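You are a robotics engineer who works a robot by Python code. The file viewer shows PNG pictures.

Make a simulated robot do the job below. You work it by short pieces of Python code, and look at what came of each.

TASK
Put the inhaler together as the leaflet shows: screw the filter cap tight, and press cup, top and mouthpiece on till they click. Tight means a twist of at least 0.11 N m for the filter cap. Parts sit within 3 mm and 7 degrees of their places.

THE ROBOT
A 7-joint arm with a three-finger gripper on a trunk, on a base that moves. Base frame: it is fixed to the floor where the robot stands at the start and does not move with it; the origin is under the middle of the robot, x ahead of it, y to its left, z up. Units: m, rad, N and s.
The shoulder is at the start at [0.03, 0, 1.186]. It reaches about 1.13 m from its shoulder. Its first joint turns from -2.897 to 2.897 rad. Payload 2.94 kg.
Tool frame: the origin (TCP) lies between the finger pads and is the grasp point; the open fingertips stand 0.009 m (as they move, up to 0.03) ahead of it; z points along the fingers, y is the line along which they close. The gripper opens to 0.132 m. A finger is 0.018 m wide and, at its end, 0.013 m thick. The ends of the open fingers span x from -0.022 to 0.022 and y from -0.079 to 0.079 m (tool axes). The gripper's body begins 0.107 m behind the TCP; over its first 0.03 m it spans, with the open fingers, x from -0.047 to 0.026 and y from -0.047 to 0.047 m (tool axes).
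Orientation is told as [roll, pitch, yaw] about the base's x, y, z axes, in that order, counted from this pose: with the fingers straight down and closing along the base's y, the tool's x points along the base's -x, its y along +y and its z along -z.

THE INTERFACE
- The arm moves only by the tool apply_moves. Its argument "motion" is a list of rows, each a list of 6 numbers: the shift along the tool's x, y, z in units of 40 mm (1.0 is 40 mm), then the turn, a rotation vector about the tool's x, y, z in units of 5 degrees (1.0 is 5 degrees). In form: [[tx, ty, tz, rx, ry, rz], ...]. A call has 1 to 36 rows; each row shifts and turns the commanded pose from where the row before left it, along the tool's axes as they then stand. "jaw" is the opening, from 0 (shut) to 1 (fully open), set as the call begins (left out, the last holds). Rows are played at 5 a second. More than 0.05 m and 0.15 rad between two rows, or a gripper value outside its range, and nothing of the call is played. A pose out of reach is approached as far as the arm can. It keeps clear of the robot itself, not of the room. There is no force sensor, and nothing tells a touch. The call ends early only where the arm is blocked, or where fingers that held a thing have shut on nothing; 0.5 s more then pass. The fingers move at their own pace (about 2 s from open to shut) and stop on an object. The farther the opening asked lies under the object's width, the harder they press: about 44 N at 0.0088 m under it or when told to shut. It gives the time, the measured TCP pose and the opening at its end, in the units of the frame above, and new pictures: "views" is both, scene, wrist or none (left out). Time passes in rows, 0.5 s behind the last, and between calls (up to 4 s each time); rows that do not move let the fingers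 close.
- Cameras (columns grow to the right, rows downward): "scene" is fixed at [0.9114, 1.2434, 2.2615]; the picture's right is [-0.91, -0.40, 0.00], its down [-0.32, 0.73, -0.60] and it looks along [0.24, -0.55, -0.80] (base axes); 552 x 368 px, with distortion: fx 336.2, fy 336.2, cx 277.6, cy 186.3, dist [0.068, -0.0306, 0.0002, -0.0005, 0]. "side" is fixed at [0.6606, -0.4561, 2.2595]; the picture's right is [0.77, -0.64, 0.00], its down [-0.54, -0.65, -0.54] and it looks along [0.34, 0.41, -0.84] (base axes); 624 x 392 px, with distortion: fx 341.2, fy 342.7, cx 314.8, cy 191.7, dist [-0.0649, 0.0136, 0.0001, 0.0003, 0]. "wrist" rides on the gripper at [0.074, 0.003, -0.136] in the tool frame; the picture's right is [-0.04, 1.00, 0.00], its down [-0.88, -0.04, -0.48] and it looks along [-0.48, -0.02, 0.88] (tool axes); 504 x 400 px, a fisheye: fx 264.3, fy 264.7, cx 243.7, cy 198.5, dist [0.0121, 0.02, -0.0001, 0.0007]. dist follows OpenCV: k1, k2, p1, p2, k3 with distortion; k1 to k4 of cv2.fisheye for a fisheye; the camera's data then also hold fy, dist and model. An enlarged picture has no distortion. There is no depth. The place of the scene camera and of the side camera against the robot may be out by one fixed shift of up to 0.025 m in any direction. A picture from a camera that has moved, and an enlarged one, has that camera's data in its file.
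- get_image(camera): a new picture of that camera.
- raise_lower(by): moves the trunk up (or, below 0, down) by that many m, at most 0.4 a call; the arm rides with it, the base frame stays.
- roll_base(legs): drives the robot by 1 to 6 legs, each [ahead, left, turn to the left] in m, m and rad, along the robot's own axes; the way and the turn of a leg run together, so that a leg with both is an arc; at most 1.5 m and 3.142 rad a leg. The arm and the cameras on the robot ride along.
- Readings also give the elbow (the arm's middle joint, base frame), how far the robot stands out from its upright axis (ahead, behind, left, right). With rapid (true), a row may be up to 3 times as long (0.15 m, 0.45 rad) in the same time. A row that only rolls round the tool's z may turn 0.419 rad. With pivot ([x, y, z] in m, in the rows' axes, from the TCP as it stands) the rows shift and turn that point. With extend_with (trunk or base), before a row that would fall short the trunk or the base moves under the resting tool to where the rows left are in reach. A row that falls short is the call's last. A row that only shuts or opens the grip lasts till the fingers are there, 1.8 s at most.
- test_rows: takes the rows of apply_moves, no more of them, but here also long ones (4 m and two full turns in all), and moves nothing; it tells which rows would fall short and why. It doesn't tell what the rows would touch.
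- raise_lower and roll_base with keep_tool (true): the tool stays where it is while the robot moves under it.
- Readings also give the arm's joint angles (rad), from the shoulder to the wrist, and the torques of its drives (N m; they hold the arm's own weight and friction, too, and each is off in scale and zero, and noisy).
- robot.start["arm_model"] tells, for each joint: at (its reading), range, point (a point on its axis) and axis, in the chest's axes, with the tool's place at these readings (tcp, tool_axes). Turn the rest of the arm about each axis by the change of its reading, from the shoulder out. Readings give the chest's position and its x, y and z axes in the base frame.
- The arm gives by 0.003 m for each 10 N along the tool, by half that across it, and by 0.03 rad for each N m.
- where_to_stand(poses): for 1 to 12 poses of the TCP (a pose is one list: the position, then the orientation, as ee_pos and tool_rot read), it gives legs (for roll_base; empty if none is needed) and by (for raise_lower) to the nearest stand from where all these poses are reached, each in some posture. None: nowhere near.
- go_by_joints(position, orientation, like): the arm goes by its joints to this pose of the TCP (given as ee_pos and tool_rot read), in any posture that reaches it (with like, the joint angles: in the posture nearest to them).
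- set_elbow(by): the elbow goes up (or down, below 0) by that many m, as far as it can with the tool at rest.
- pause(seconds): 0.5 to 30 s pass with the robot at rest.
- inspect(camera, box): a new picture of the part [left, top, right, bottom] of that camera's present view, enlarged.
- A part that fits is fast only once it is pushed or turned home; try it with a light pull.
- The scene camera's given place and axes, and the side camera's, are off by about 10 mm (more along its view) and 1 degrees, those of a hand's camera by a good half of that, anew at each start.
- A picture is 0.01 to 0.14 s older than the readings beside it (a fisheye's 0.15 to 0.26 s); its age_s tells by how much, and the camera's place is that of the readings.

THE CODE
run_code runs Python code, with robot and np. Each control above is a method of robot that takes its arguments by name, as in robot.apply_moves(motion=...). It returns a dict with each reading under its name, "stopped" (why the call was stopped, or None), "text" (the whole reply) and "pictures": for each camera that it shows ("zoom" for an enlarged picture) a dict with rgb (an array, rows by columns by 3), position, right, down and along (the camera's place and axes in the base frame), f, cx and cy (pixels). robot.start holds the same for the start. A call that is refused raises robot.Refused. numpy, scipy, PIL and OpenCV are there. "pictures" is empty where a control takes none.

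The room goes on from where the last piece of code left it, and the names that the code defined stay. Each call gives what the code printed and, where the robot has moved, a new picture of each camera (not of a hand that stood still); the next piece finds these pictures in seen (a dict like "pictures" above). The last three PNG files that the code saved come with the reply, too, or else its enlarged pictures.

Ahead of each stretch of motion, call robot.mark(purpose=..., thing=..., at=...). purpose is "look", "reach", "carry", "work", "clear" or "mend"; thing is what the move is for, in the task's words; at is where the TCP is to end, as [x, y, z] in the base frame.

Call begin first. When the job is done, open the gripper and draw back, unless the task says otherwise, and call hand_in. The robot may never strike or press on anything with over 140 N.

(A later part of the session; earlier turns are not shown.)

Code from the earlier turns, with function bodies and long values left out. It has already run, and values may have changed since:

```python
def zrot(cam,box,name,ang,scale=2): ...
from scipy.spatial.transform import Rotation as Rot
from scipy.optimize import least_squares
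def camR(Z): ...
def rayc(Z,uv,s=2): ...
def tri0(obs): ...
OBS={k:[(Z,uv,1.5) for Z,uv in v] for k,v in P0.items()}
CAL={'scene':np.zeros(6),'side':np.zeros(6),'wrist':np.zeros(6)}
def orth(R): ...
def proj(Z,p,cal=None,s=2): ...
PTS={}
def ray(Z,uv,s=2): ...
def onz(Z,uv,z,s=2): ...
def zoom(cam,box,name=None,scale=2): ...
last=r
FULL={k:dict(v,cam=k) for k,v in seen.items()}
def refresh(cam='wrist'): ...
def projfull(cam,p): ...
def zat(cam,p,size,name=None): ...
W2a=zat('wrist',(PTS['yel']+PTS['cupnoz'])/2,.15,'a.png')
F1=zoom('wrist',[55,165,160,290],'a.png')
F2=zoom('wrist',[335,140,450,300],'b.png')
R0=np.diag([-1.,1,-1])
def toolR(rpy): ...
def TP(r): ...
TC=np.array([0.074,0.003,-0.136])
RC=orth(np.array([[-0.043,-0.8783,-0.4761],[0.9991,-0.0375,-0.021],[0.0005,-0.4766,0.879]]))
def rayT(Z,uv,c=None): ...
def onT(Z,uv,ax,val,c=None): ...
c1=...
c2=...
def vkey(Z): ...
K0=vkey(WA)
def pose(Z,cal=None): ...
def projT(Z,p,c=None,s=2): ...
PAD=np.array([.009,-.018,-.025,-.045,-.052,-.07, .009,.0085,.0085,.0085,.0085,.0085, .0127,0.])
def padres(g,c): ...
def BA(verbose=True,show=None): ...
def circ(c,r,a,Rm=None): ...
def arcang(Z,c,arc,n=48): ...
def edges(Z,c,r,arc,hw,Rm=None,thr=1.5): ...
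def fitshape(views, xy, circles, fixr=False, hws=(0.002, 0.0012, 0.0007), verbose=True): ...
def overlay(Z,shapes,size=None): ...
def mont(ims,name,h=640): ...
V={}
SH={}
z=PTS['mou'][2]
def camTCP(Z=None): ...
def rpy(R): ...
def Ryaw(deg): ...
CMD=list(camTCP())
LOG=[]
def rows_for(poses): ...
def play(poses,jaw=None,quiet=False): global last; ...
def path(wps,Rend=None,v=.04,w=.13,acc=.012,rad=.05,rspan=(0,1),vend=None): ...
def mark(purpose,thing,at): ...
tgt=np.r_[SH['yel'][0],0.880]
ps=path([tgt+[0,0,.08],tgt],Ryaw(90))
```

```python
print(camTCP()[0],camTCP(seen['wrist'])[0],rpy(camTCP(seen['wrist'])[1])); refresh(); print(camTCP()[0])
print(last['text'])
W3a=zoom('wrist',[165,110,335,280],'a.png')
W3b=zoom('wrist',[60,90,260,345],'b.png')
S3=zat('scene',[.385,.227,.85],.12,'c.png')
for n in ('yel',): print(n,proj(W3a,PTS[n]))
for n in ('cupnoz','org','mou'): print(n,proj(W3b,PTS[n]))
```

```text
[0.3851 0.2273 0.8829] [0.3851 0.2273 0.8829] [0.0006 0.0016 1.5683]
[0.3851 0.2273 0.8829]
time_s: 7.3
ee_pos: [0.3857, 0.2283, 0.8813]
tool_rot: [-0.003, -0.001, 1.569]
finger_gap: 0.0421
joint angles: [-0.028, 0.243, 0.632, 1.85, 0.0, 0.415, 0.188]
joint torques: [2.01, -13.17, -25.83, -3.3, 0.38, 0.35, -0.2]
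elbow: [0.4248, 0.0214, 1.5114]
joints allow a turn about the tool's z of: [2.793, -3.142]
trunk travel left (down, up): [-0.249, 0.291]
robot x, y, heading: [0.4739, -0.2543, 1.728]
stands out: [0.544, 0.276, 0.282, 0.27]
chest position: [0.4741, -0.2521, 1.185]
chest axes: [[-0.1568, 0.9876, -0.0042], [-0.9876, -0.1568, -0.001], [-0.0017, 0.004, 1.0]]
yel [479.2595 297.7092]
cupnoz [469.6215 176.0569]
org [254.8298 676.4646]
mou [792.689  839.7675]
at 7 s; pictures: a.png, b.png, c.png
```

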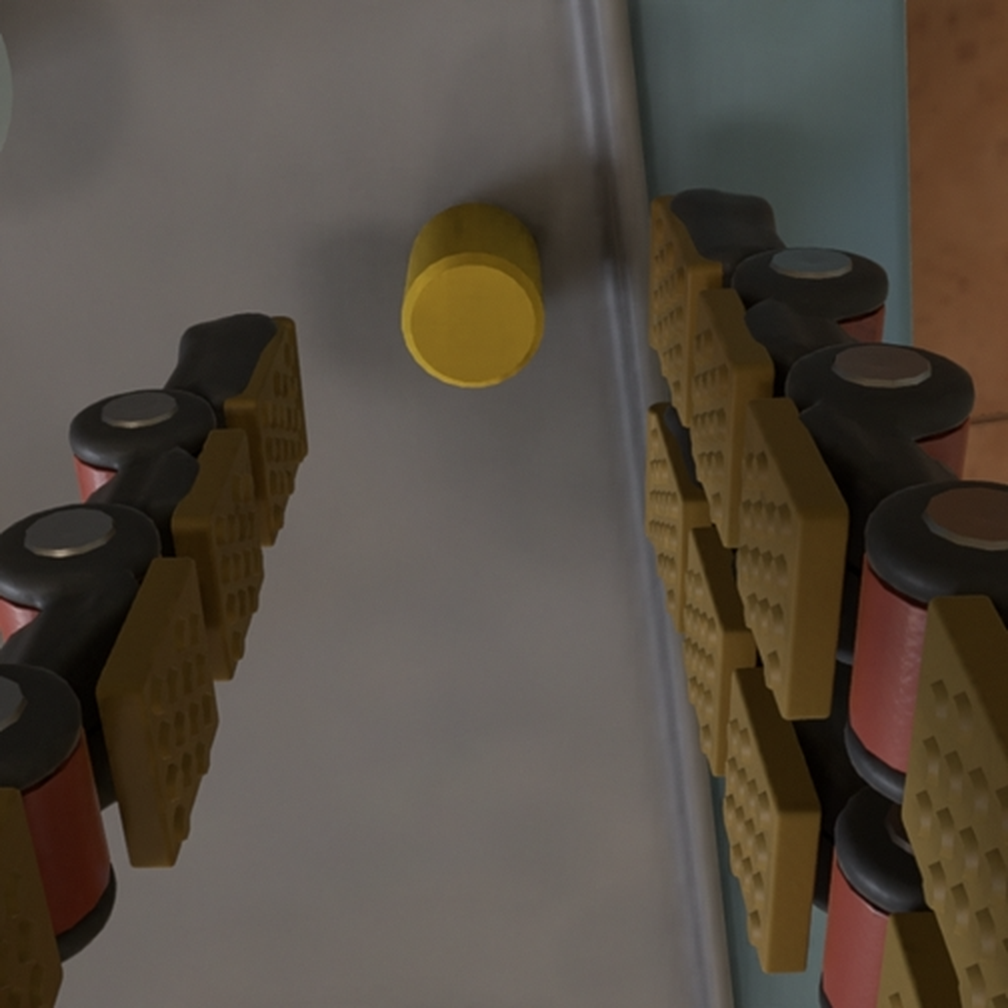

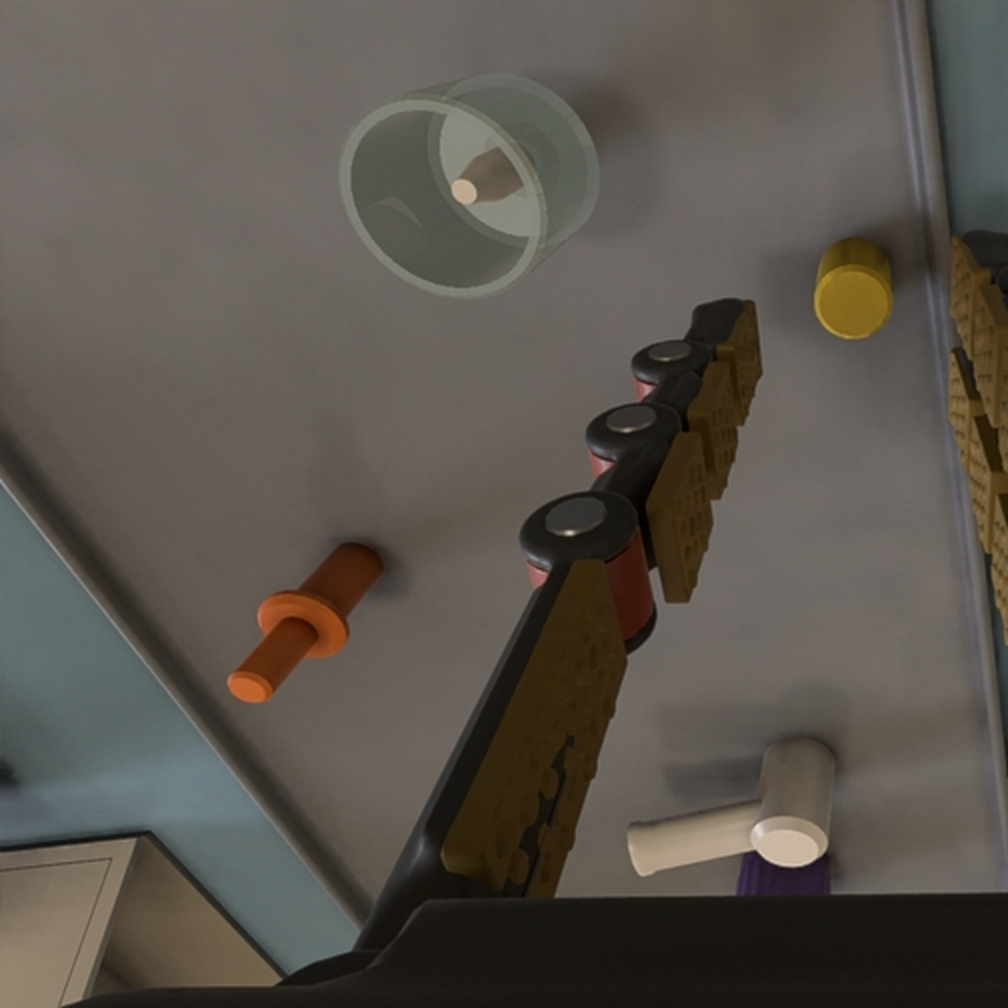

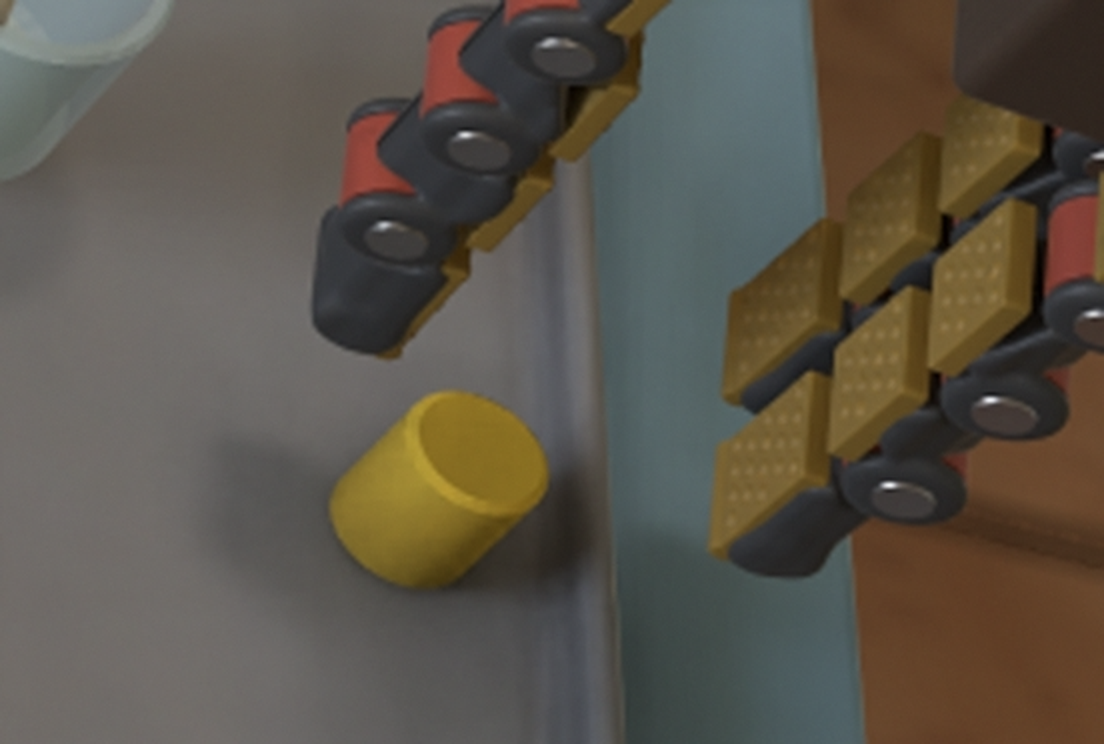

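```python
OBS['yel']+=[(W3a,(473,323),2)]
OBS['cupnoz']+=[(W3b,(464,191),1.5)]
OBS['org']+=[(W3b,(249,689),1.5)]
OBS['mou']+=[(W3b,(789,848),1.5)]
EE={K0:TP(robot.start),vkey(W2a):(np.array([0.3499, 0.2262, 1.0769]),toolR([-0.002, 0.002, 1.729])),vkey(W3a):TP(last)}
FG=[(W3a,.0421,[(W3a,3,[((294,317),0,1,0),((309,453),0,-1,0),((274,545),0,-1,1),((252,398),0,1,1),((245,429),0,1,2),((264,572),0,-1,2),((231,680),0,-1,3),((207,515),0,1,3),((193,558),0,1,4),((219,720),0,-1,4),((174,867),0,-1,5),((141,683),0,1,5),
 ((652,197),1,1,0),((649,407),-1,1,0),((646,540),-1,-1,0),((694,262),1,1,1),((700,291),1,1,2),((750,399),1,1,4),((786,718),1,-1,5),((801,517),1,1,5),((764,971),-1,-1,5),((777,814),-1,1,5)]),
 (S3,4,[((710,553),-1,-1,0),((716,450),-1,1,0),((724,398),1,-1,0),((731,294),1,1,0),((806,480),-1,-1,1),((811,374),-1,1,1),((820,325),1,-1,1),((826,219),1,1,1),((401,357),0,-1,0)])])]
DZ=[.019]
def toolpose(Z,cal=None):
    cal=cal or CAL; pose(Z,cal); o=Z['position']; R=Z['R0']; n=cal.get(Z['key'])
    if n is not None: o=o+n[:3]; R=Rot.from_rotvec(n[3:]).as_matrix()@R
    R=R@RC.T; return o-R@TC,R
SIGV=np.array([.001]*3+[.002]*3)
def BA(verbose=True,show=None):
    names=list(OBS)
    ZK={vkey(o[0]):o[0] for n in names for o in OBS[n] if o[0]['cam']=='wrist'}; keys=list(ZK)
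    cn=['scene','side','wrist']+keys; nc=6*len(cn); ng=14+len(FG)
    x0=np.concatenate([CAL.get(k,np.zeros(6)) for k in cn]+[PAD,DZ]+[PTS[n] if n in PTS else tri0([(o[0],o[1]) for o in OBS[n]])[0] for n in names])
    sg=np.concatenate([[.016]*3+[.012]*3]*2+[[.004]*3+[.007]*3]+[SIGV*(1.5 if k==K0 else 1) for k in keys])
    def f(x):
        cal=dict(zip(cn,x[:nc].reshape(-1,6))); P=dict(zip(names,x[nc+ng:].reshape(-1,3))); g=x[nc:nc+14]
        r=[x[:nc]/sg,padres(g,cal['wrist'])]
        for k in keys:
            p,R=toolpose(ZK[k],cal); r.append(np.r_[p-EE[k][0],Rot.from_matrix(R@EE[k][1].T).as_rotvec()]/SIGV/(1.5 if k==K0 else 1))
        for (Zw,gap,L),dz in zip(FG,x[nc+14:nc+ng]):
            p,R=toolpose(Zw,cal)
            for Z,s,O in L:
                T=np.array([[o*g[12]+sn*g[6+l],(1 if o else -1)*(gap/2+g[13]),g[l]+dz] for uv,o,sn,l in O])
                r.append(((proj(Z,p+T@R.T,cal)-[o[0] for o in O])/s).ravel())
        for n in names:
            for Z,uv,s in OBS[n]: r.append((proj(Z,P[n],cal)-uv)/s)
        zs=np.array([P[n][2] for n in ('tc1','tc2','tc3','tc4')]); r.append((zs-zs.mean())/.0005)
        return np.concatenate(r)
    S=least_squares(f,x0,x_scale=0.01,max_nfev=6); x=S.x
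    CAL.update(dict(zip(cn,x[:nc].reshape(-1,6)))); PAD[:]=x[nc:nc+14]; DZ[:]=x[nc+14:nc+ng]; PTS.update(dict(zip(names,x[nc+ng:].reshape(-1,3))))
    sd=np.sqrt(np.diag(np.linalg.inv(S.jac.T@S.jac)))
    if verbose:
        for k in cn: print(k if isinstance(k,str) else np.array(k[:3]),CAL[k])
        print('cost',S.cost,'pad',PAD,np.array(DZ), 'sd wrist',sd[12:18])
        for i,n in enumerate(names):
            if show is None or n in show: print(n,PTS[n],sd[nc+ng+3*i:nc+ng+3+3*i],[np.round(proj(Z,PTS[n])-uv,1).tolist() for Z,uv,s in OBS[n]])
BA()
p,R=toolpose(W3a); print('tool',p,rpy(R),'yel in tool',R.T@(PTS['yel']-p))
```

```text
scene [-0.0268  0.0121  0.0124  0.0058  0.0118 -0.0111]
side [ 0.0162 -0.0133  0.0015  0.0009  0.0082 -0.007 ]
wrist [ 0.0007  0.005   0.0015  0.0052 -0.0086 -0.0082]
[0.4227 0.0511 1.2121] [ 0.0016 -0.0009 -0.0001 -0.0028 -0.004   0.0015]
[0.3598 0.151  1.2114] [-0.0005  0.002   0.0017  0.0033 -0.0009 -0.0016]
[0.382  0.1535 1.019 ] [-0.0012 -0.0003 -0.0016  0.0009 -0.0012  0.0009]
cost 181.41890117707175 pad [ 0.009  -0.0164 -0.0233 -0.0433 -0.0502 -0.0697  0.0091  0.009   0.0085  0.0089  0.0086  0.0086  0.0131  0.0019] [0.0214] sd wrist [0.0002 0.0004 0.0007 0.0016 0.0014 0.0009]
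yel [0.3843 0.2286 0.8271] [0.0005 0.0006 0.0011] [[-0.5, -0.8], [-0.3, 0.2], [0.1, 1.5], [0.0, -0.1], [1.0, -0.5]]
cupnoz [0.4637 0.1925 0.8503] [0.0006 0.0006 0.0011] [[-0.1, -1.3], [-0.4, 0.6], [1.0, -0.6], [-0.1, -1.2], [1.3, 0.1]]
org [0.5593 0.3267 0.8567] [0.0008 0.0008 0.0011] [[-0.4, -0.4], [0.1, 0.8], [1.8, 2.1], [0.8, -0.6], [0.6, -0.4]]
pur [0.4242 0.4987 0.8343] [0.0008 0.0011 0.0012] [[-0.7, -0.5], [-0.0, -0.5], [-0.7, -1.9], [-0.5, 1.6]]
mou [0.4154 0.4313 0.8376] [0.0007 0.0009 0.0012] [[-0.1, 0.6], [-0.3, 1.4], [-0.4, 0.0], [-2.9, 0.9], [0.2, 0.8]]
grn [0.568  0.5537 0.8522] [0.001  0.0013 0.0013] [[0.2, 0.2], [-0.0, 0.2], [-0.3, 0.2], [-0.5, 0.7]]
sock [0.8983 0.4115 0.8955] [0.0017 0.0014 0.0015] [[0.1, 0.1], [0.1, -0.1]]
noz [0.8038 0.3884 0.8994] [0.0014 0.0012 0.0013] [[0.4, 0.6], [0.4, 0.0], [-0.8, -0.2]]
tc1 [1.4419 0.1834 0.7958] [0.0038 0.0028 0.0021] [[-0.3, 0.1], [-0.1, 0.4]]
tc2 [1.3676 0.7756 0.7958] [0.0035 0.0031 0.0021] [[0.4, -0.3], [-0.2, -1.0]]
tc3 [0.2672 0.6366 0.7958] [0.0018 0.002  0.0021] [[0.0, 0.1], [0.2, 0.1]]
tc4 [0.3404 0.0431 0.7958] [0.001  0.0012 0.0021] [[-0.3, 0.2], [-0.6, 0.8], [0.2, 0.4]]
lf1 [1.1077 0.6867 1.0622] [0.0028 0.0028 0.0031] [[0.7, 0.5], [1.1, -0.7]]
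lf2 [0.6889 0.6271 1.0659] [0.0018 0.0023 0.0026] [[-0.3, -0.1], [-0.5, 0.2]]
tr1 [0.6672 0.1395 0.8041] [0.0025 0.0025 0.0045] [[0.6, 0.1], [1.1, 0.5], [0.8, 0.1]]
tool [0.384  0.2271 0.8814] [-0.0006  0.0006  1.5692] yel in tool [-0.0015 -0.0003  0.0543]
at 7 s; pictures: none, as the robot has not moved
```

```python
g=PAD
print(np.round(padres(PAD,CAL['wrist']),1))
for (Zw,gap,L),dz in zip(FG,DZ):
    p,R=toolpose(Zw)
    for Z,s,O in L:
        T=np.array([[o*g[12]+sn*g[6+l],(1 if o else -1)*(gap/2+g[13]),g[l]+dz] for uv,o,sn,l in O])
        print(Z['f'],np.round(proj(Z,p+T@R.T)-[o[0] for o in O],0).tolist())
```

```text
[-2.  -1.  -2.6 -2.2 -0.7 -0.6 -1.2 -1.3  0.  -0.8 -0.7 -0.8  0.5 -0.1 -0.9 -0.8  0.2 -0.2 -0.1 -0.   0.1  0.7  1.4  1.9  1.6 -0.8  1.9 -0.7 -1.1 -0.8 -0.8
  0.5  1.8 -0.6  2.  -1.  -0.4 -0.1  0.1 -0.4 -0.1  0.   0.6 -1.1 -1.4 -0.6 -0.6  0.7  0.5 -0.3  0.6  0.  -0.   0.6 -0.2  0.7  0.   3.8]
728.7 [[-12.0, -2.0], [-12.0, -2.0], [-3.0, 2.0], [1.0, 0.0], [-1.0, 0.0], [-2.0, 2.0], [3.0, 3.0], [5.0, 3.0], [6.0, 1.0], [3.0, 3.0], [9.0, 2.0], [12.0, 6.0], [14.0, -3.0], [11.0, -5.0], [11.0, -9.0], [-1.0, 1.0], [2.0, -1.0], [-4.0, 1.0], [-10.0, 0.0], [-9.0, -4.0], [-7.0, 7.0], [-8.0, 0.0]]
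5425.0 [[5.0, 5.0], [9.0, 1.0], [5.0, 6.0], [7.0, 6.0], [-2.0, -4.0], [2.0, -4.0], [-3.0, -4.0], [-1.0, -2.0], [-17.0, 2.0]]
at 7 s; pictures: none, as the robot has not moved
```

```python
PAD=np.r_[PAD[:13],0,.0015,.0015,.002,.002,.0025]; NP=19
def padpt(g,gap,dz,o,sn,l): return [o*g[12]+sn*g[6+l],(1 if o else -1)*(gap/2+g[13+l]),g[l]+dz]
def padres(g,c):
    lv=[(0,1),(0,-1),(1,-1),(1,1),(2,1),(2,-1),(3,-1),(3,1),(4,1),(4,-1),(5,-1),(5,1)]
    A=np.array([padpt(g,.1318,0,0,s,l) for l,s in lv])
    B=np.array([padpt(g,.1318,0,o,s,l) for (l,s),o in zip(lv[:4]*2+lv[4:8]*2,[1]*4+[-1]*4+[1]*4+[-1]*4)])
    return np.concatenate([((projT(F1,A,c)-c1)/4).ravel(),((projT(F2,B,c)-c2)/4).ravel(),[(g[0]-.009)/.0007,g[13]/.0005]])
def BA(verbose=True,show=None):
    names=list(OBS)
    ZK={vkey(o[0]):o[0] for n in names for o in OBS[n] if o[0]['cam']=='wrist'}; keys=list(ZK)
    cn=['scene','side','wrist']+keys; nc=6*len(cn); ng=NP+len(FG)
    x0=np.concatenate([CAL.get(k,np.zeros(6)) for k in cn]+[PAD,DZ]+[PTS[n] if n in PTS else tri0([(o[0],o[1]) for o in OBS[n]])[0] for n in names])
    sg=np.concatenate([[.016]*3+[.012]*3]*2+[[.004]*3+[.007]*3]+[SIGV*(1.5 if k==K0 else 1) for k in keys])
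    def f(x):
        cal=dict(zip(cn,x[:nc].reshape(-1,6))); P=dict(zip(names,x[nc+ng:].reshape(-1,3))); g=x[nc:nc+NP]
        r=[x[:nc]/sg,padres(g,cal['wrist'])]
        for k in keys:
            p,R=toolpose(ZK[k],cal); r.append(np.r_[p-EE[k][0],Rot.from_matrix(R@EE[k][1].T).as_rotvec()]/SIGV/(1.5 if k==K0 else 1))
        for (Zw,gap,L),dz in zip(FG,x[nc+NP:nc+ng]):
            p,R=toolpose(Zw,cal)
            for Z,s,O in L:
                T=np.array([padpt(g,gap,dz,o,sn,l) for uv,o,sn,l in O])
                r.append(((proj(Z,p+T@R.T,cal)-[o[0] for o in O])/s).ravel())
        for n in names:
            for Z,uv,s in OBS[n]: r.append((proj(Z,P[n],cal)-uv)/s)
        zs=np.array([P[n][2] for n in ('tc1','tc2','tc3','tc4')]); r.append((zs-zs.mean())/.0005)
        return np.concatenate(r)
    S=least_squares(f,x0,x_scale=0.01,max_nfev=6); x=S.x
    CAL.update(dict(zip(cn,x[:nc].reshape(-1,6)))); PAD[:]=x[nc:nc+NP]; DZ[:]=x[nc+NP:nc+ng]; PTS.update(dict(zip(names,x[nc+ng:].reshape(-1,3))))
    sd=np.sqrt(np.diag(np.linalg.inv(S.jac.T@S.jac)))
    if verbose:
        for k in cn: print(k if isinstance(k,str) else np.array(k[:3]),CAL[k])
        print('cost',S.cost,'pad',PAD,np.array(DZ), 'sd wrist',sd[12:18])
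        for i,n in enumerate(names):
            if show is None or n in show: print(n,PTS[n],sd[nc+ng+3*i:nc+ng+3+3*i],[np.round(proj(Z,PTS[n])-uv,1).tolist() for Z,uv,s in OBS[n]])
BA()
p,R=toolpose(W3a); print('tool',p,rpy(R),'yel in tool',R.T@(PTS['yel']-p))
```

```text
scene [-0.0155  0.0096  0.0208  0.0046  0.0086 -0.0079]
side [ 0.0134 -0.0013  0.0092  0.0065  0.0077 -0.0045]
wrist [ 0.0011  0.0026  0.0034 -0.0057 -0.011  -0.0073]
[0.4227 0.0511 1.2121] [-0.     -0.0005  0.001   0.0009 -0.0006  0.0018]
[0.3598 0.151  1.2114] [-0.      0.0012  0.001   0.001  -0.0012 -0.0013]
[0.382  0.1535 1.019 ] [-0.0009  0.0003 -0.0012  0.0007 -0.0013  0.0008]
cost 37.10850119218373 pad [ 0.0089 -0.0147 -0.0215 -0.0408 -0.0477 -0.0669  0.0091  0.009   0.0086  0.009   0.0086  0.0087  0.0131  0.0002  0.0018  0.0017  0.0023  0.0023  0.0028] [0.0212] sd wrist [0.0002 0.0005 0.0007 0.0018 0.0015 0.0009]
yel [0.3849 0.2293 0.8271] [0.0005 0.0006 0.0011] [[0.5, -0.0], [0.1, 0.4], [-0.1, 1.0], [0.2, 0.2], [0.1, -0.6]]
cupnoz [0.4636 0.1933 0.85  ] [0.0006 0.0006 0.0011] [[0.4, -0.2], [-1.1, -0.1], [0.7, -0.5], [0.1, -0.8], [0.1, 0.7]]
org [0.5588 0.3264 0.8574] [0.0008 0.0008 0.0011] [[-0.2, -0.3], [-0.1, 0.4], [0.6, 1.3], [0.2, -0.1], [0.6, -0.1]]
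pur [0.425  0.4976 0.8356] [0.0008 0.0011 0.0012] [[-0.6, -0.3], [0.4, -0.4], [0.1, -1.7], [-0.4, -0.2]]
mou [0.4161 0.4306 0.8387] [0.0007 0.0009 0.0012] [[0.5, 0.5], [-0.3, 1.0], [0.5, 0.4], [-3.1, 0.2], [-0.1, -0.7]]
grn [0.5679 0.552  0.8542] [0.001  0.0013 0.0013] [[0.1, -0.1], [-0.5, -0.5], [-0.5, 0.0], [0.1, -0.2]]
sock [0.8955 0.41   0.8969] [0.0017 0.0014 0.0015] [[-0.2, -0.1], [-0.2, 0.1]]
noz [0.8015 0.3871 0.9005] [0.0014 0.0012 0.0013] [[0.1, 0.2], [0.3, 0.2], [-0.3, 0.7]]
tc1 [1.4357 0.1826 0.7977] [0.0038 0.0028 0.0021] [[-0.2, 0.3], [0.2, 0.4]]
tc2 [1.363  0.7713 0.7977] [0.0035 0.0031 0.0021] [[0.0, 0.1], [0.1, 0.0]]
tc3 [0.2695 0.6349 0.7977] [0.0018 0.002  0.0021] [[0.1, 0.2], [0.4, 0.1]]
tc4 [0.3417 0.045  0.7976] [0.001  0.0012 0.0021] [[0.4, -0.8], [-0.8, 0.5], [0.4, 0.5]]
lf1 [1.1032 0.6825 1.0638] [0.0028 0.0028 0.003 ] [[0.5, 0.3], [0.7, -0.5]]
lf2 [0.6871 0.624  1.0664] [0.0018 0.0024 0.0026] [[-0.5, -0.2], [-0.8, 0.3]]
tr1 [0.6663 0.1404 0.8055] [0.0025 0.0025 0.0045] [[0.6, -0.3], [1.4, 0.2], [0.9, -0.4]]
tool [0.3843 0.2277 0.8817] [-0.0007  0.0009  1.5691] yel in tool [-0.0017 -0.0005  0.0546]
at 7 s; pictures: none, as the robot has not moved
```

```python
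CMD[0]=p.copy(); CMD[1]=Rot.from_rotvec([0,0,-.0015]).as_matrix()@CMD[1]
def hold(n=1): return [(CMD[0].copy(),CMD[1].copy())]*n
tgt=PTS['yel']+[0,0,.0205]
mark('reach','filter',tgt)
play(path([tgt],v=.015,acc=.008),quiet=True)
play(hold(),jaw=.0145)
W4=zoom('wrist',[195,125,295,225],'a.png')
S4=zat('scene',PTS['yel'],.07,'b.png')
```

```text
t 9.5 cmd [0.3849 0.2293 0.8476] [0.     0.     1.5693] 
 cam-cmd [ 1.7004 -1.0941  0.2779] [-0.0057 -0.0015 -0.0018] ee-cmd [0.8482 0.2862 0.8888] gap 0.0187 
 q [-0.026, 0.305, 0.661, 1.813, -0.002, 0.361, 0.188] tau [1.61, -13.93, -24.45, -2.74, 0.37, 0.36, -0.1] [-0.249, 0.291] None ["joints allow a turn about the tool's z of: [2.793, -3.142]"]
at 10 s; pictures: scene, wrist, side, a.png, b.png
```

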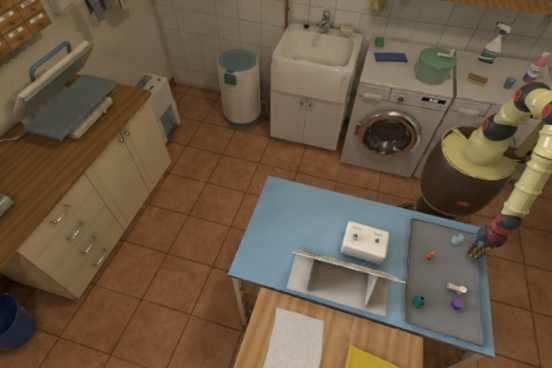

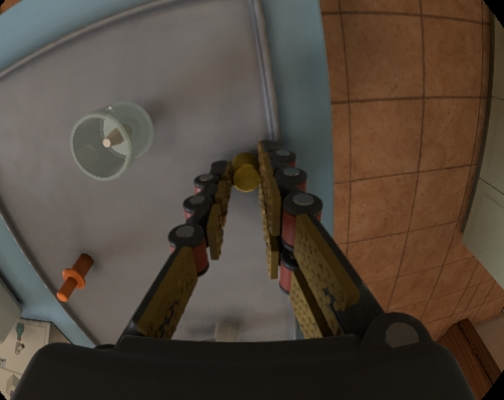

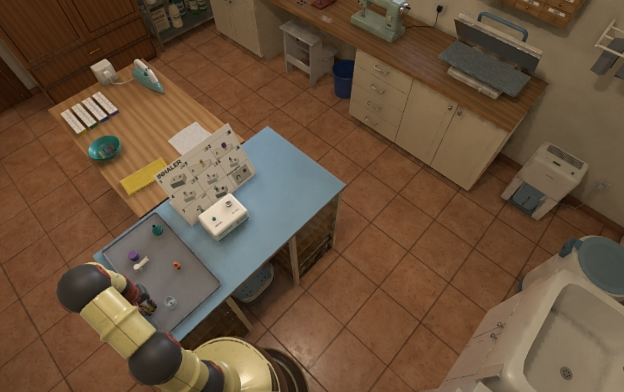

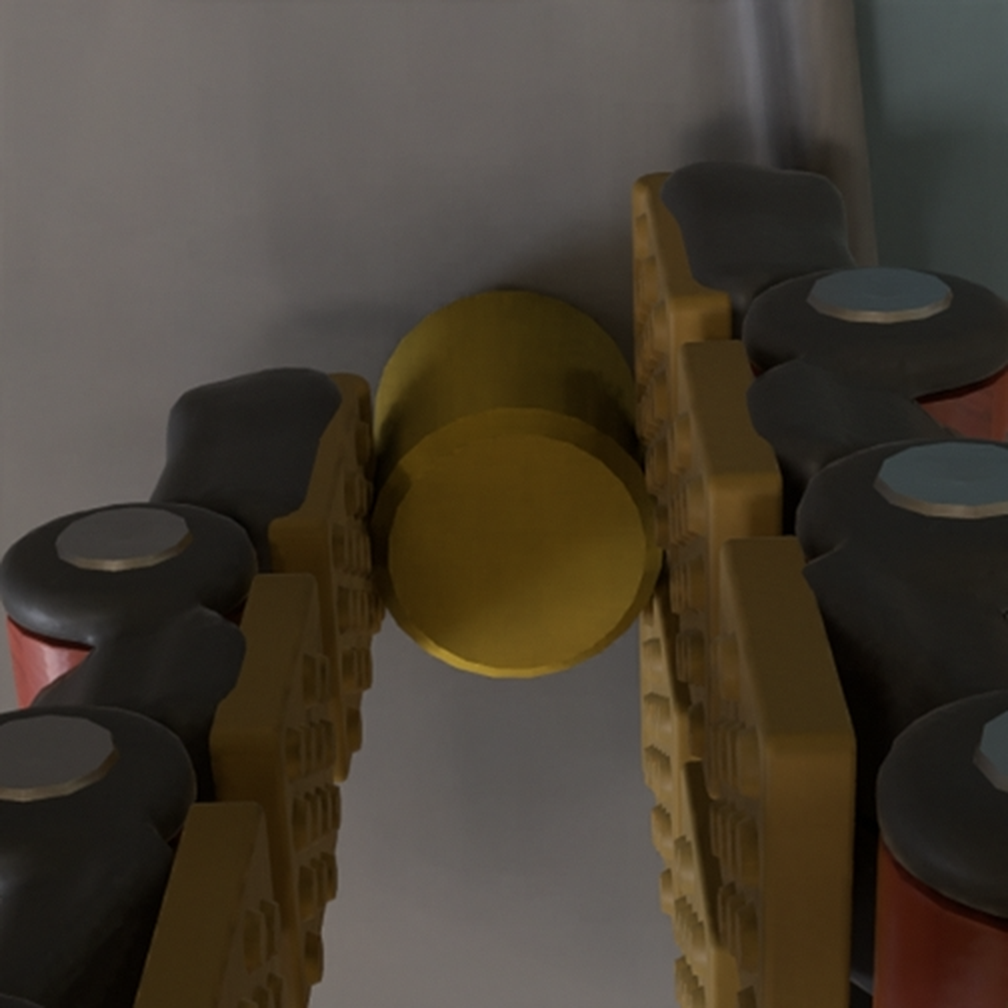

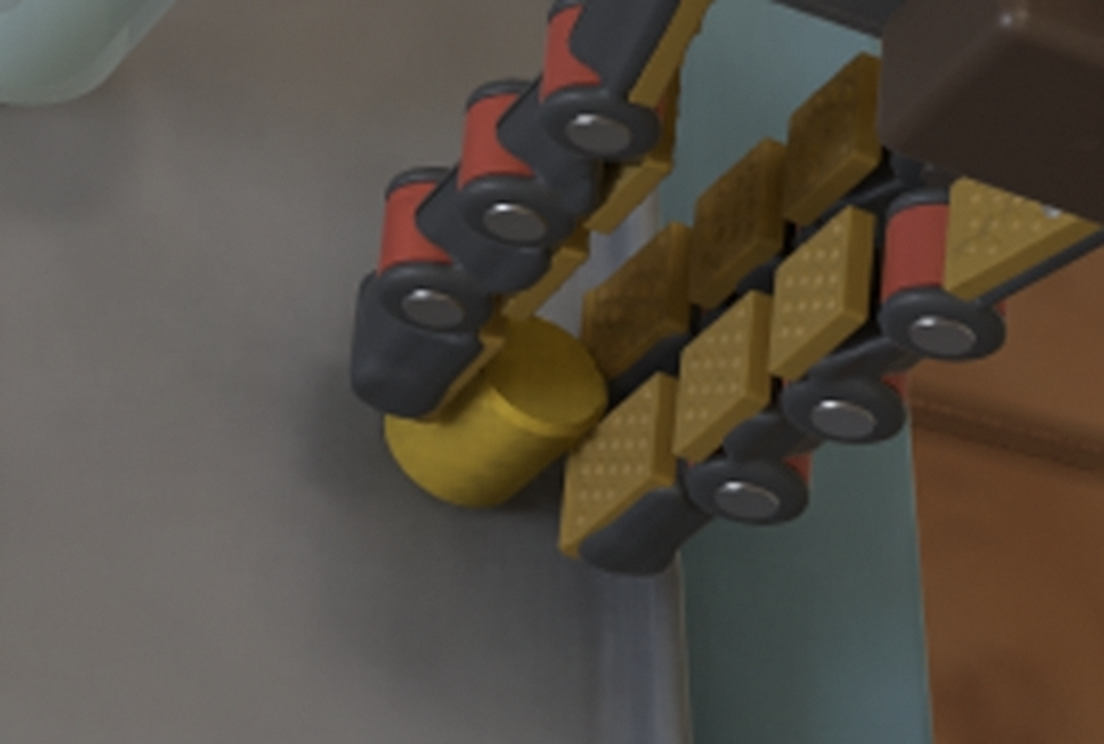

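```python
tgt=PTS['sock']+[0,0,.0465+.014]
ps=path([np.r_[CMD[0][:2],.95],np.r_[tgt[:2],.995],tgt],Ryaw(85),v=.045)
print(len(ps),robot.test_rows(motion=rows_for(ps))['text'])
mark('carry','filter',PTS['sock']+[0,0,.033])
play(ps)
def three(p,size,name='a.png',cams=('scene','side','wrist')):
    L=[zat(c,p,size) for c in cams]
    if name: mont([overlay(Z,[]) for Z in L],name)
    return L
```

```text
19 every row is in reach
t 14.3 cmd [0.8955 0.41   0.9574] [0.     0.     1.4835] 
 cam-cmd [-0.0156  2.0663 -0.0473] [-0.0027 -0.0032  0.0027] ee-cmd [ 0.0156  3.3467 -0.3817] gap 0.0187 
 q [0.745, 0.827, 0.264, 1.011, -0.003, 1.033, -0.501] tau [1.85, -23.98, -35.02, -7.61, 0.39, 0.42, -0.09] [-0.249, 0.291] None ["joints allow a turn about the tool's z of: [3.491, -2.443]"]
at 14 s; pictures: scene, wrist, side
```

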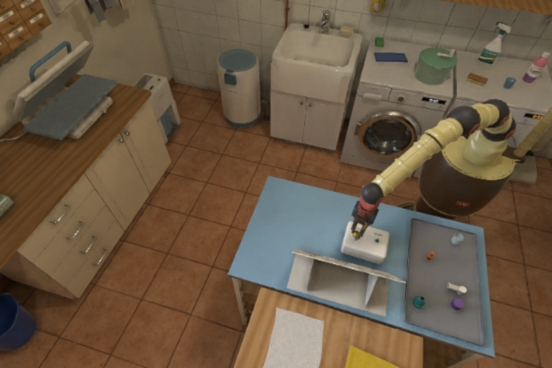

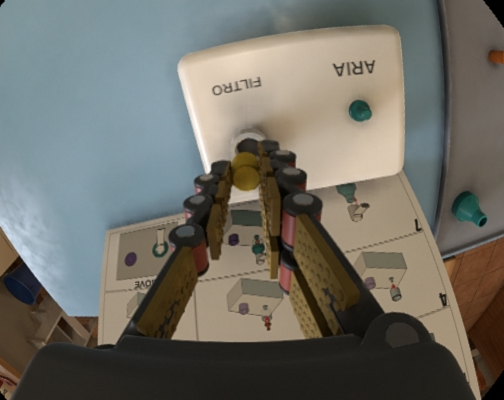

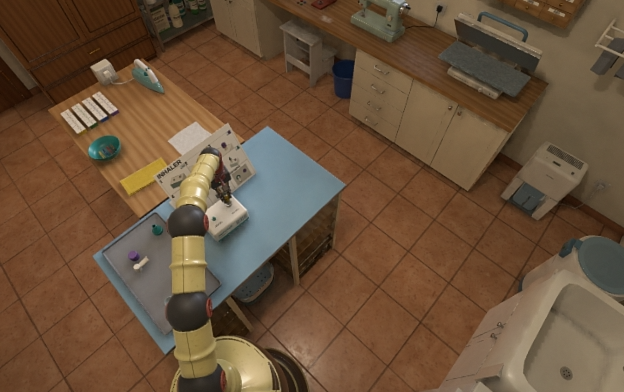

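```python
refresh(); EE[vkey(FULL['wrist'])]=TP(last)
V5=three(PTS['sock']+[0,0,.015],.065,None)
def shape_at(n,top,ref):  # move a fitted shape so that its reference point is at top
    return (np.array(top[:2]),[(c[0]-ref+top[2],)+tuple(c[1:]) for c in SH[n][1]])
REF={'yel':.8246,'sock':.8939,'pur':.8323,'cupnoz':.8477,'org':.8548,'grn':.8505,'noz':.8977,'mou':.8365}
p,R=toolpose(V5[2])
for Z,f in zip(V5,'abc'): overlay(Z,[shape_at('sock',PTS['sock'],REF['sock']),shape_at('yel',CMD[0]-[0,0,.0205],REF['yel'])]).save(f+'.png')
```

```text
at 14 s; pictures: a.png, b.png, c.png
```

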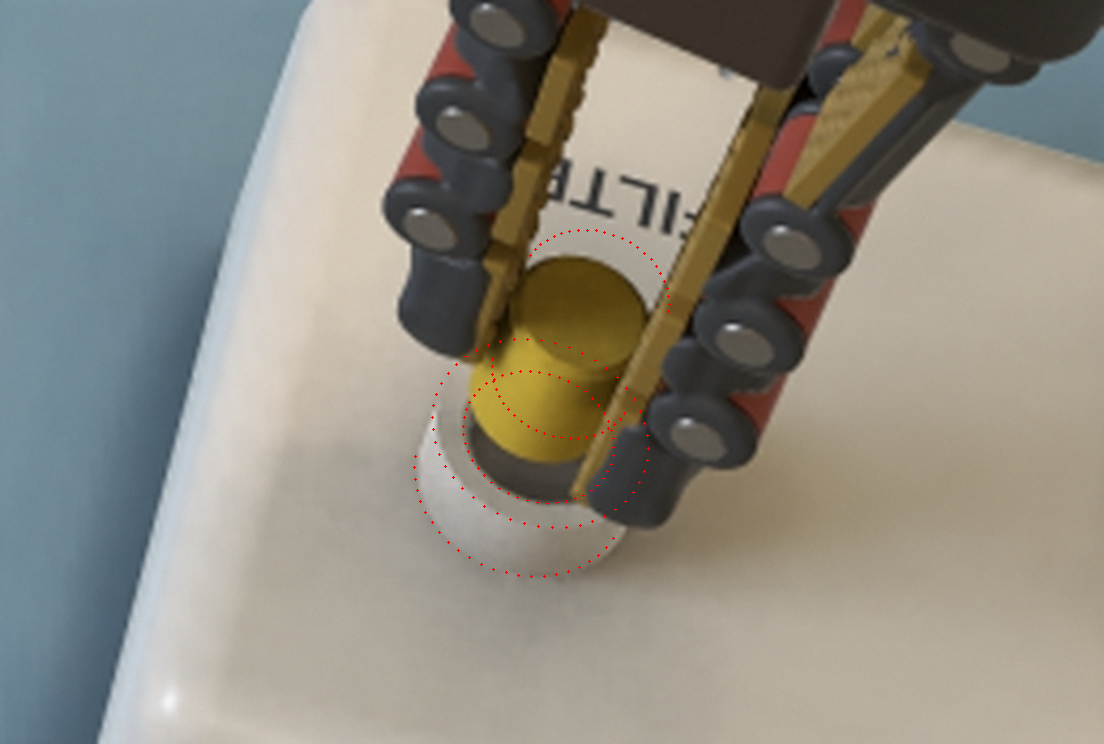

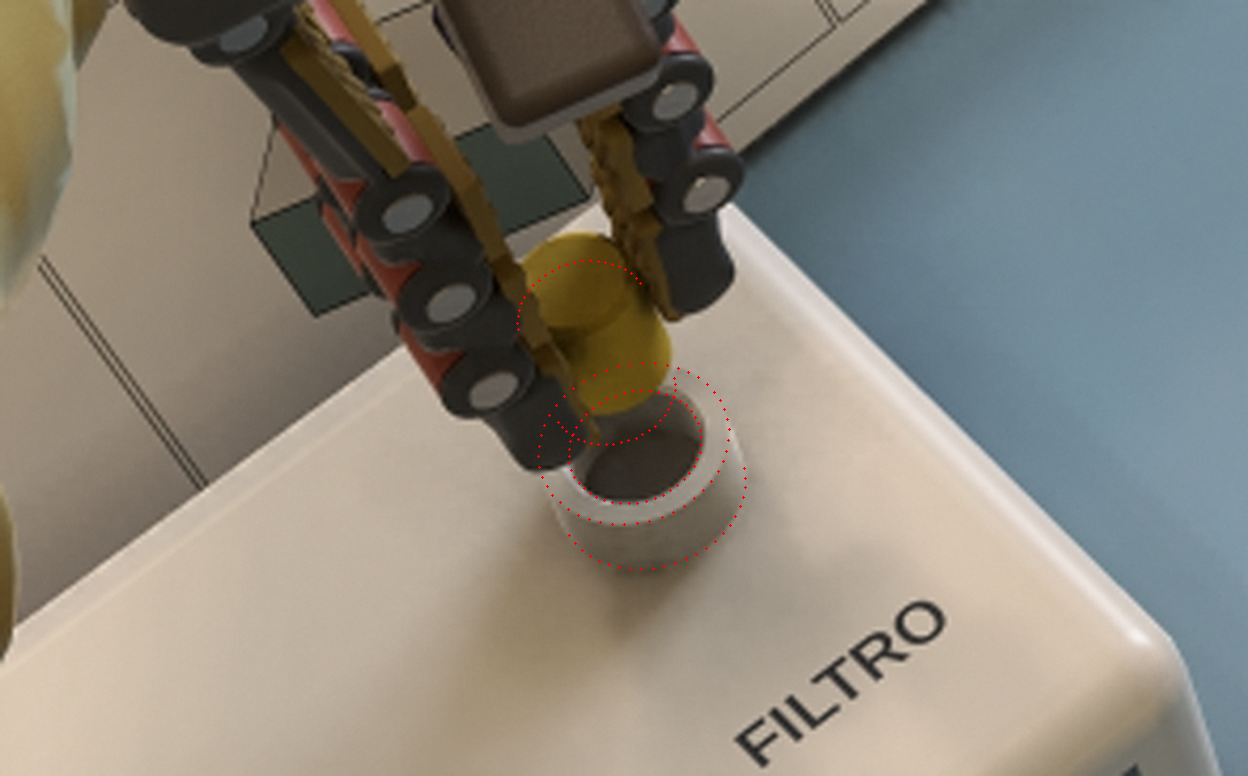

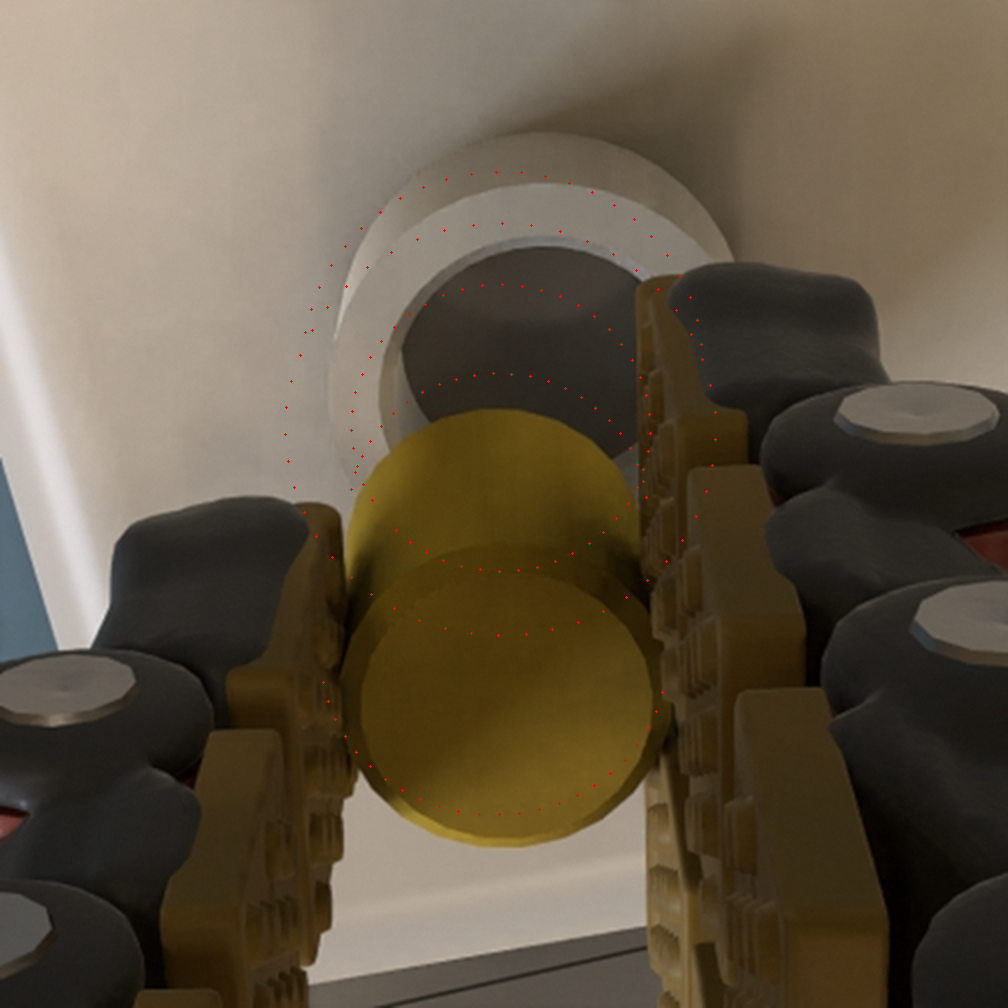

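```python
def model(n): return [(c[0]-REF[n],)+tuple(c[1:]) for c in SH[n][1]]
def fitrigid(views,cs,top,fixz=False,tilt=False,hws=(.002,.0012,.0007,.0005),lab=''):
    x=np.r_[top,0,0].astype(float); xi=x.copy(); w=np.array([20,20,1e5 if fixz else 20]+[3 if tilt else 1e4]*2)
    def cr(x,c):
        Rm=Rot.from_rotvec([x[3],x[4],0]).as_matrix(); return x[:3]+Rm[:,2]*c[0],Rm
    for hw in hws:
        E=[(Z,c)+edges(Z,cr(x,c)[0],c[1],c[2],hw,cr(x,c)[1]) for j,Z in enumerate(views) for c in cs if len(c)<4 or Z['cam'] in c[3]]
        def f0(x): return np.concatenate([((proj(Z,circ(cr(x,c)[0],c[1],a,cr(x,c)[1]),s=1)-q)*n).sum(1)/sc*1000 for Z,c,a,q,n,sc in E if len(a)])
        fs=max(.15,hw*300)
        def f(x):
            r=f0(x); return np.r_[np.sign(r)*fs*np.sqrt(np.log1p((r/fs)**2)),(x-xi)*w]
        x=least_squares(f,x,x_scale=[.001]*3+[.03]*2).x
    print(lab,'top',x[:3],'tilt deg',np.degrees(x[3:]).round(1),'med',np.median(abs(f0(x))).round(2),'n',len(f0(x)))
    return x[:3]
def sh(cs,top): return (top[:2],[(c[0]+top[2],)+tuple(c[1:3]) for c in cs])
my=[(-.0011,.0101,[(125,235)]),(-.0242,.0097,[(-60,60)])]
ms=[(0,.015,[(-80,80)]),(-.0146,.0148,'near')]
y0=tri0([(dict(V5[0],position=pose(V5[0])[0],right=pose(V5[0])[1][:,0],down=pose(V5[0])[1][:,1],along=pose(V5[0])[1][:,2]),(580,310)),(dict(V5[1],position=pose(V5[1])[0],right=pose(V5[1])[1][:,0],down=pose(V5[1])[1][:,1],along=pose(V5[1])[1][:,2]),(576,281))])[0]
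yf=fitrigid(V5[:2],my,y0,lab='yel'); sf=fitrigid(V5[:2],ms,PTS['sock'],lab='sock'); print('fixed cams: yel-sock',(yf-sf)*1000)
yw=fitrigid(V5[2:],my,onz(V5[2],(506,706),yf[2]),True,lab='yel w'); sw=fitrigid(V5[2:],ms,onz(V5[2],(540,388),sf[2]),True,lab='sock w'); print('wrist: yel-sock',(yw-sw)*1000)
mont([overlay(Z,[sh(my,yf),sh(ms,sf)]) for Z in V5[:2]]+[overlay(V5[2],[sh(my,yw),sh(ms,sw)])],'a.png')
W5n=zat('wrist',PTS['noz'],.04,'b.png')
W5g=zoom('wrist',[425,30,504,240],'c.png')
```

```text
yel top [0.8972 0.415  0.9371] tilt deg [ 0. -0.] med 0.1 n 51
sock top [0.8951 0.41   0.8972] tilt deg [-0.  0.] med 0.07 n 68
fixed cams: yel-sock [ 2.1549  5.0597 39.8569]
yel w top [0.8958 0.4121 0.9371] tilt deg [ 0. -0.] med 0.06 n 27
sock w top [0.8922 0.4074 0.8972] tilt deg [-0. -0.] med 0.06 n 39
wrist: yel-sock [ 3.5599  4.7333 39.8569]
at 14 s; pictures: a.png, b.png, c.png
```

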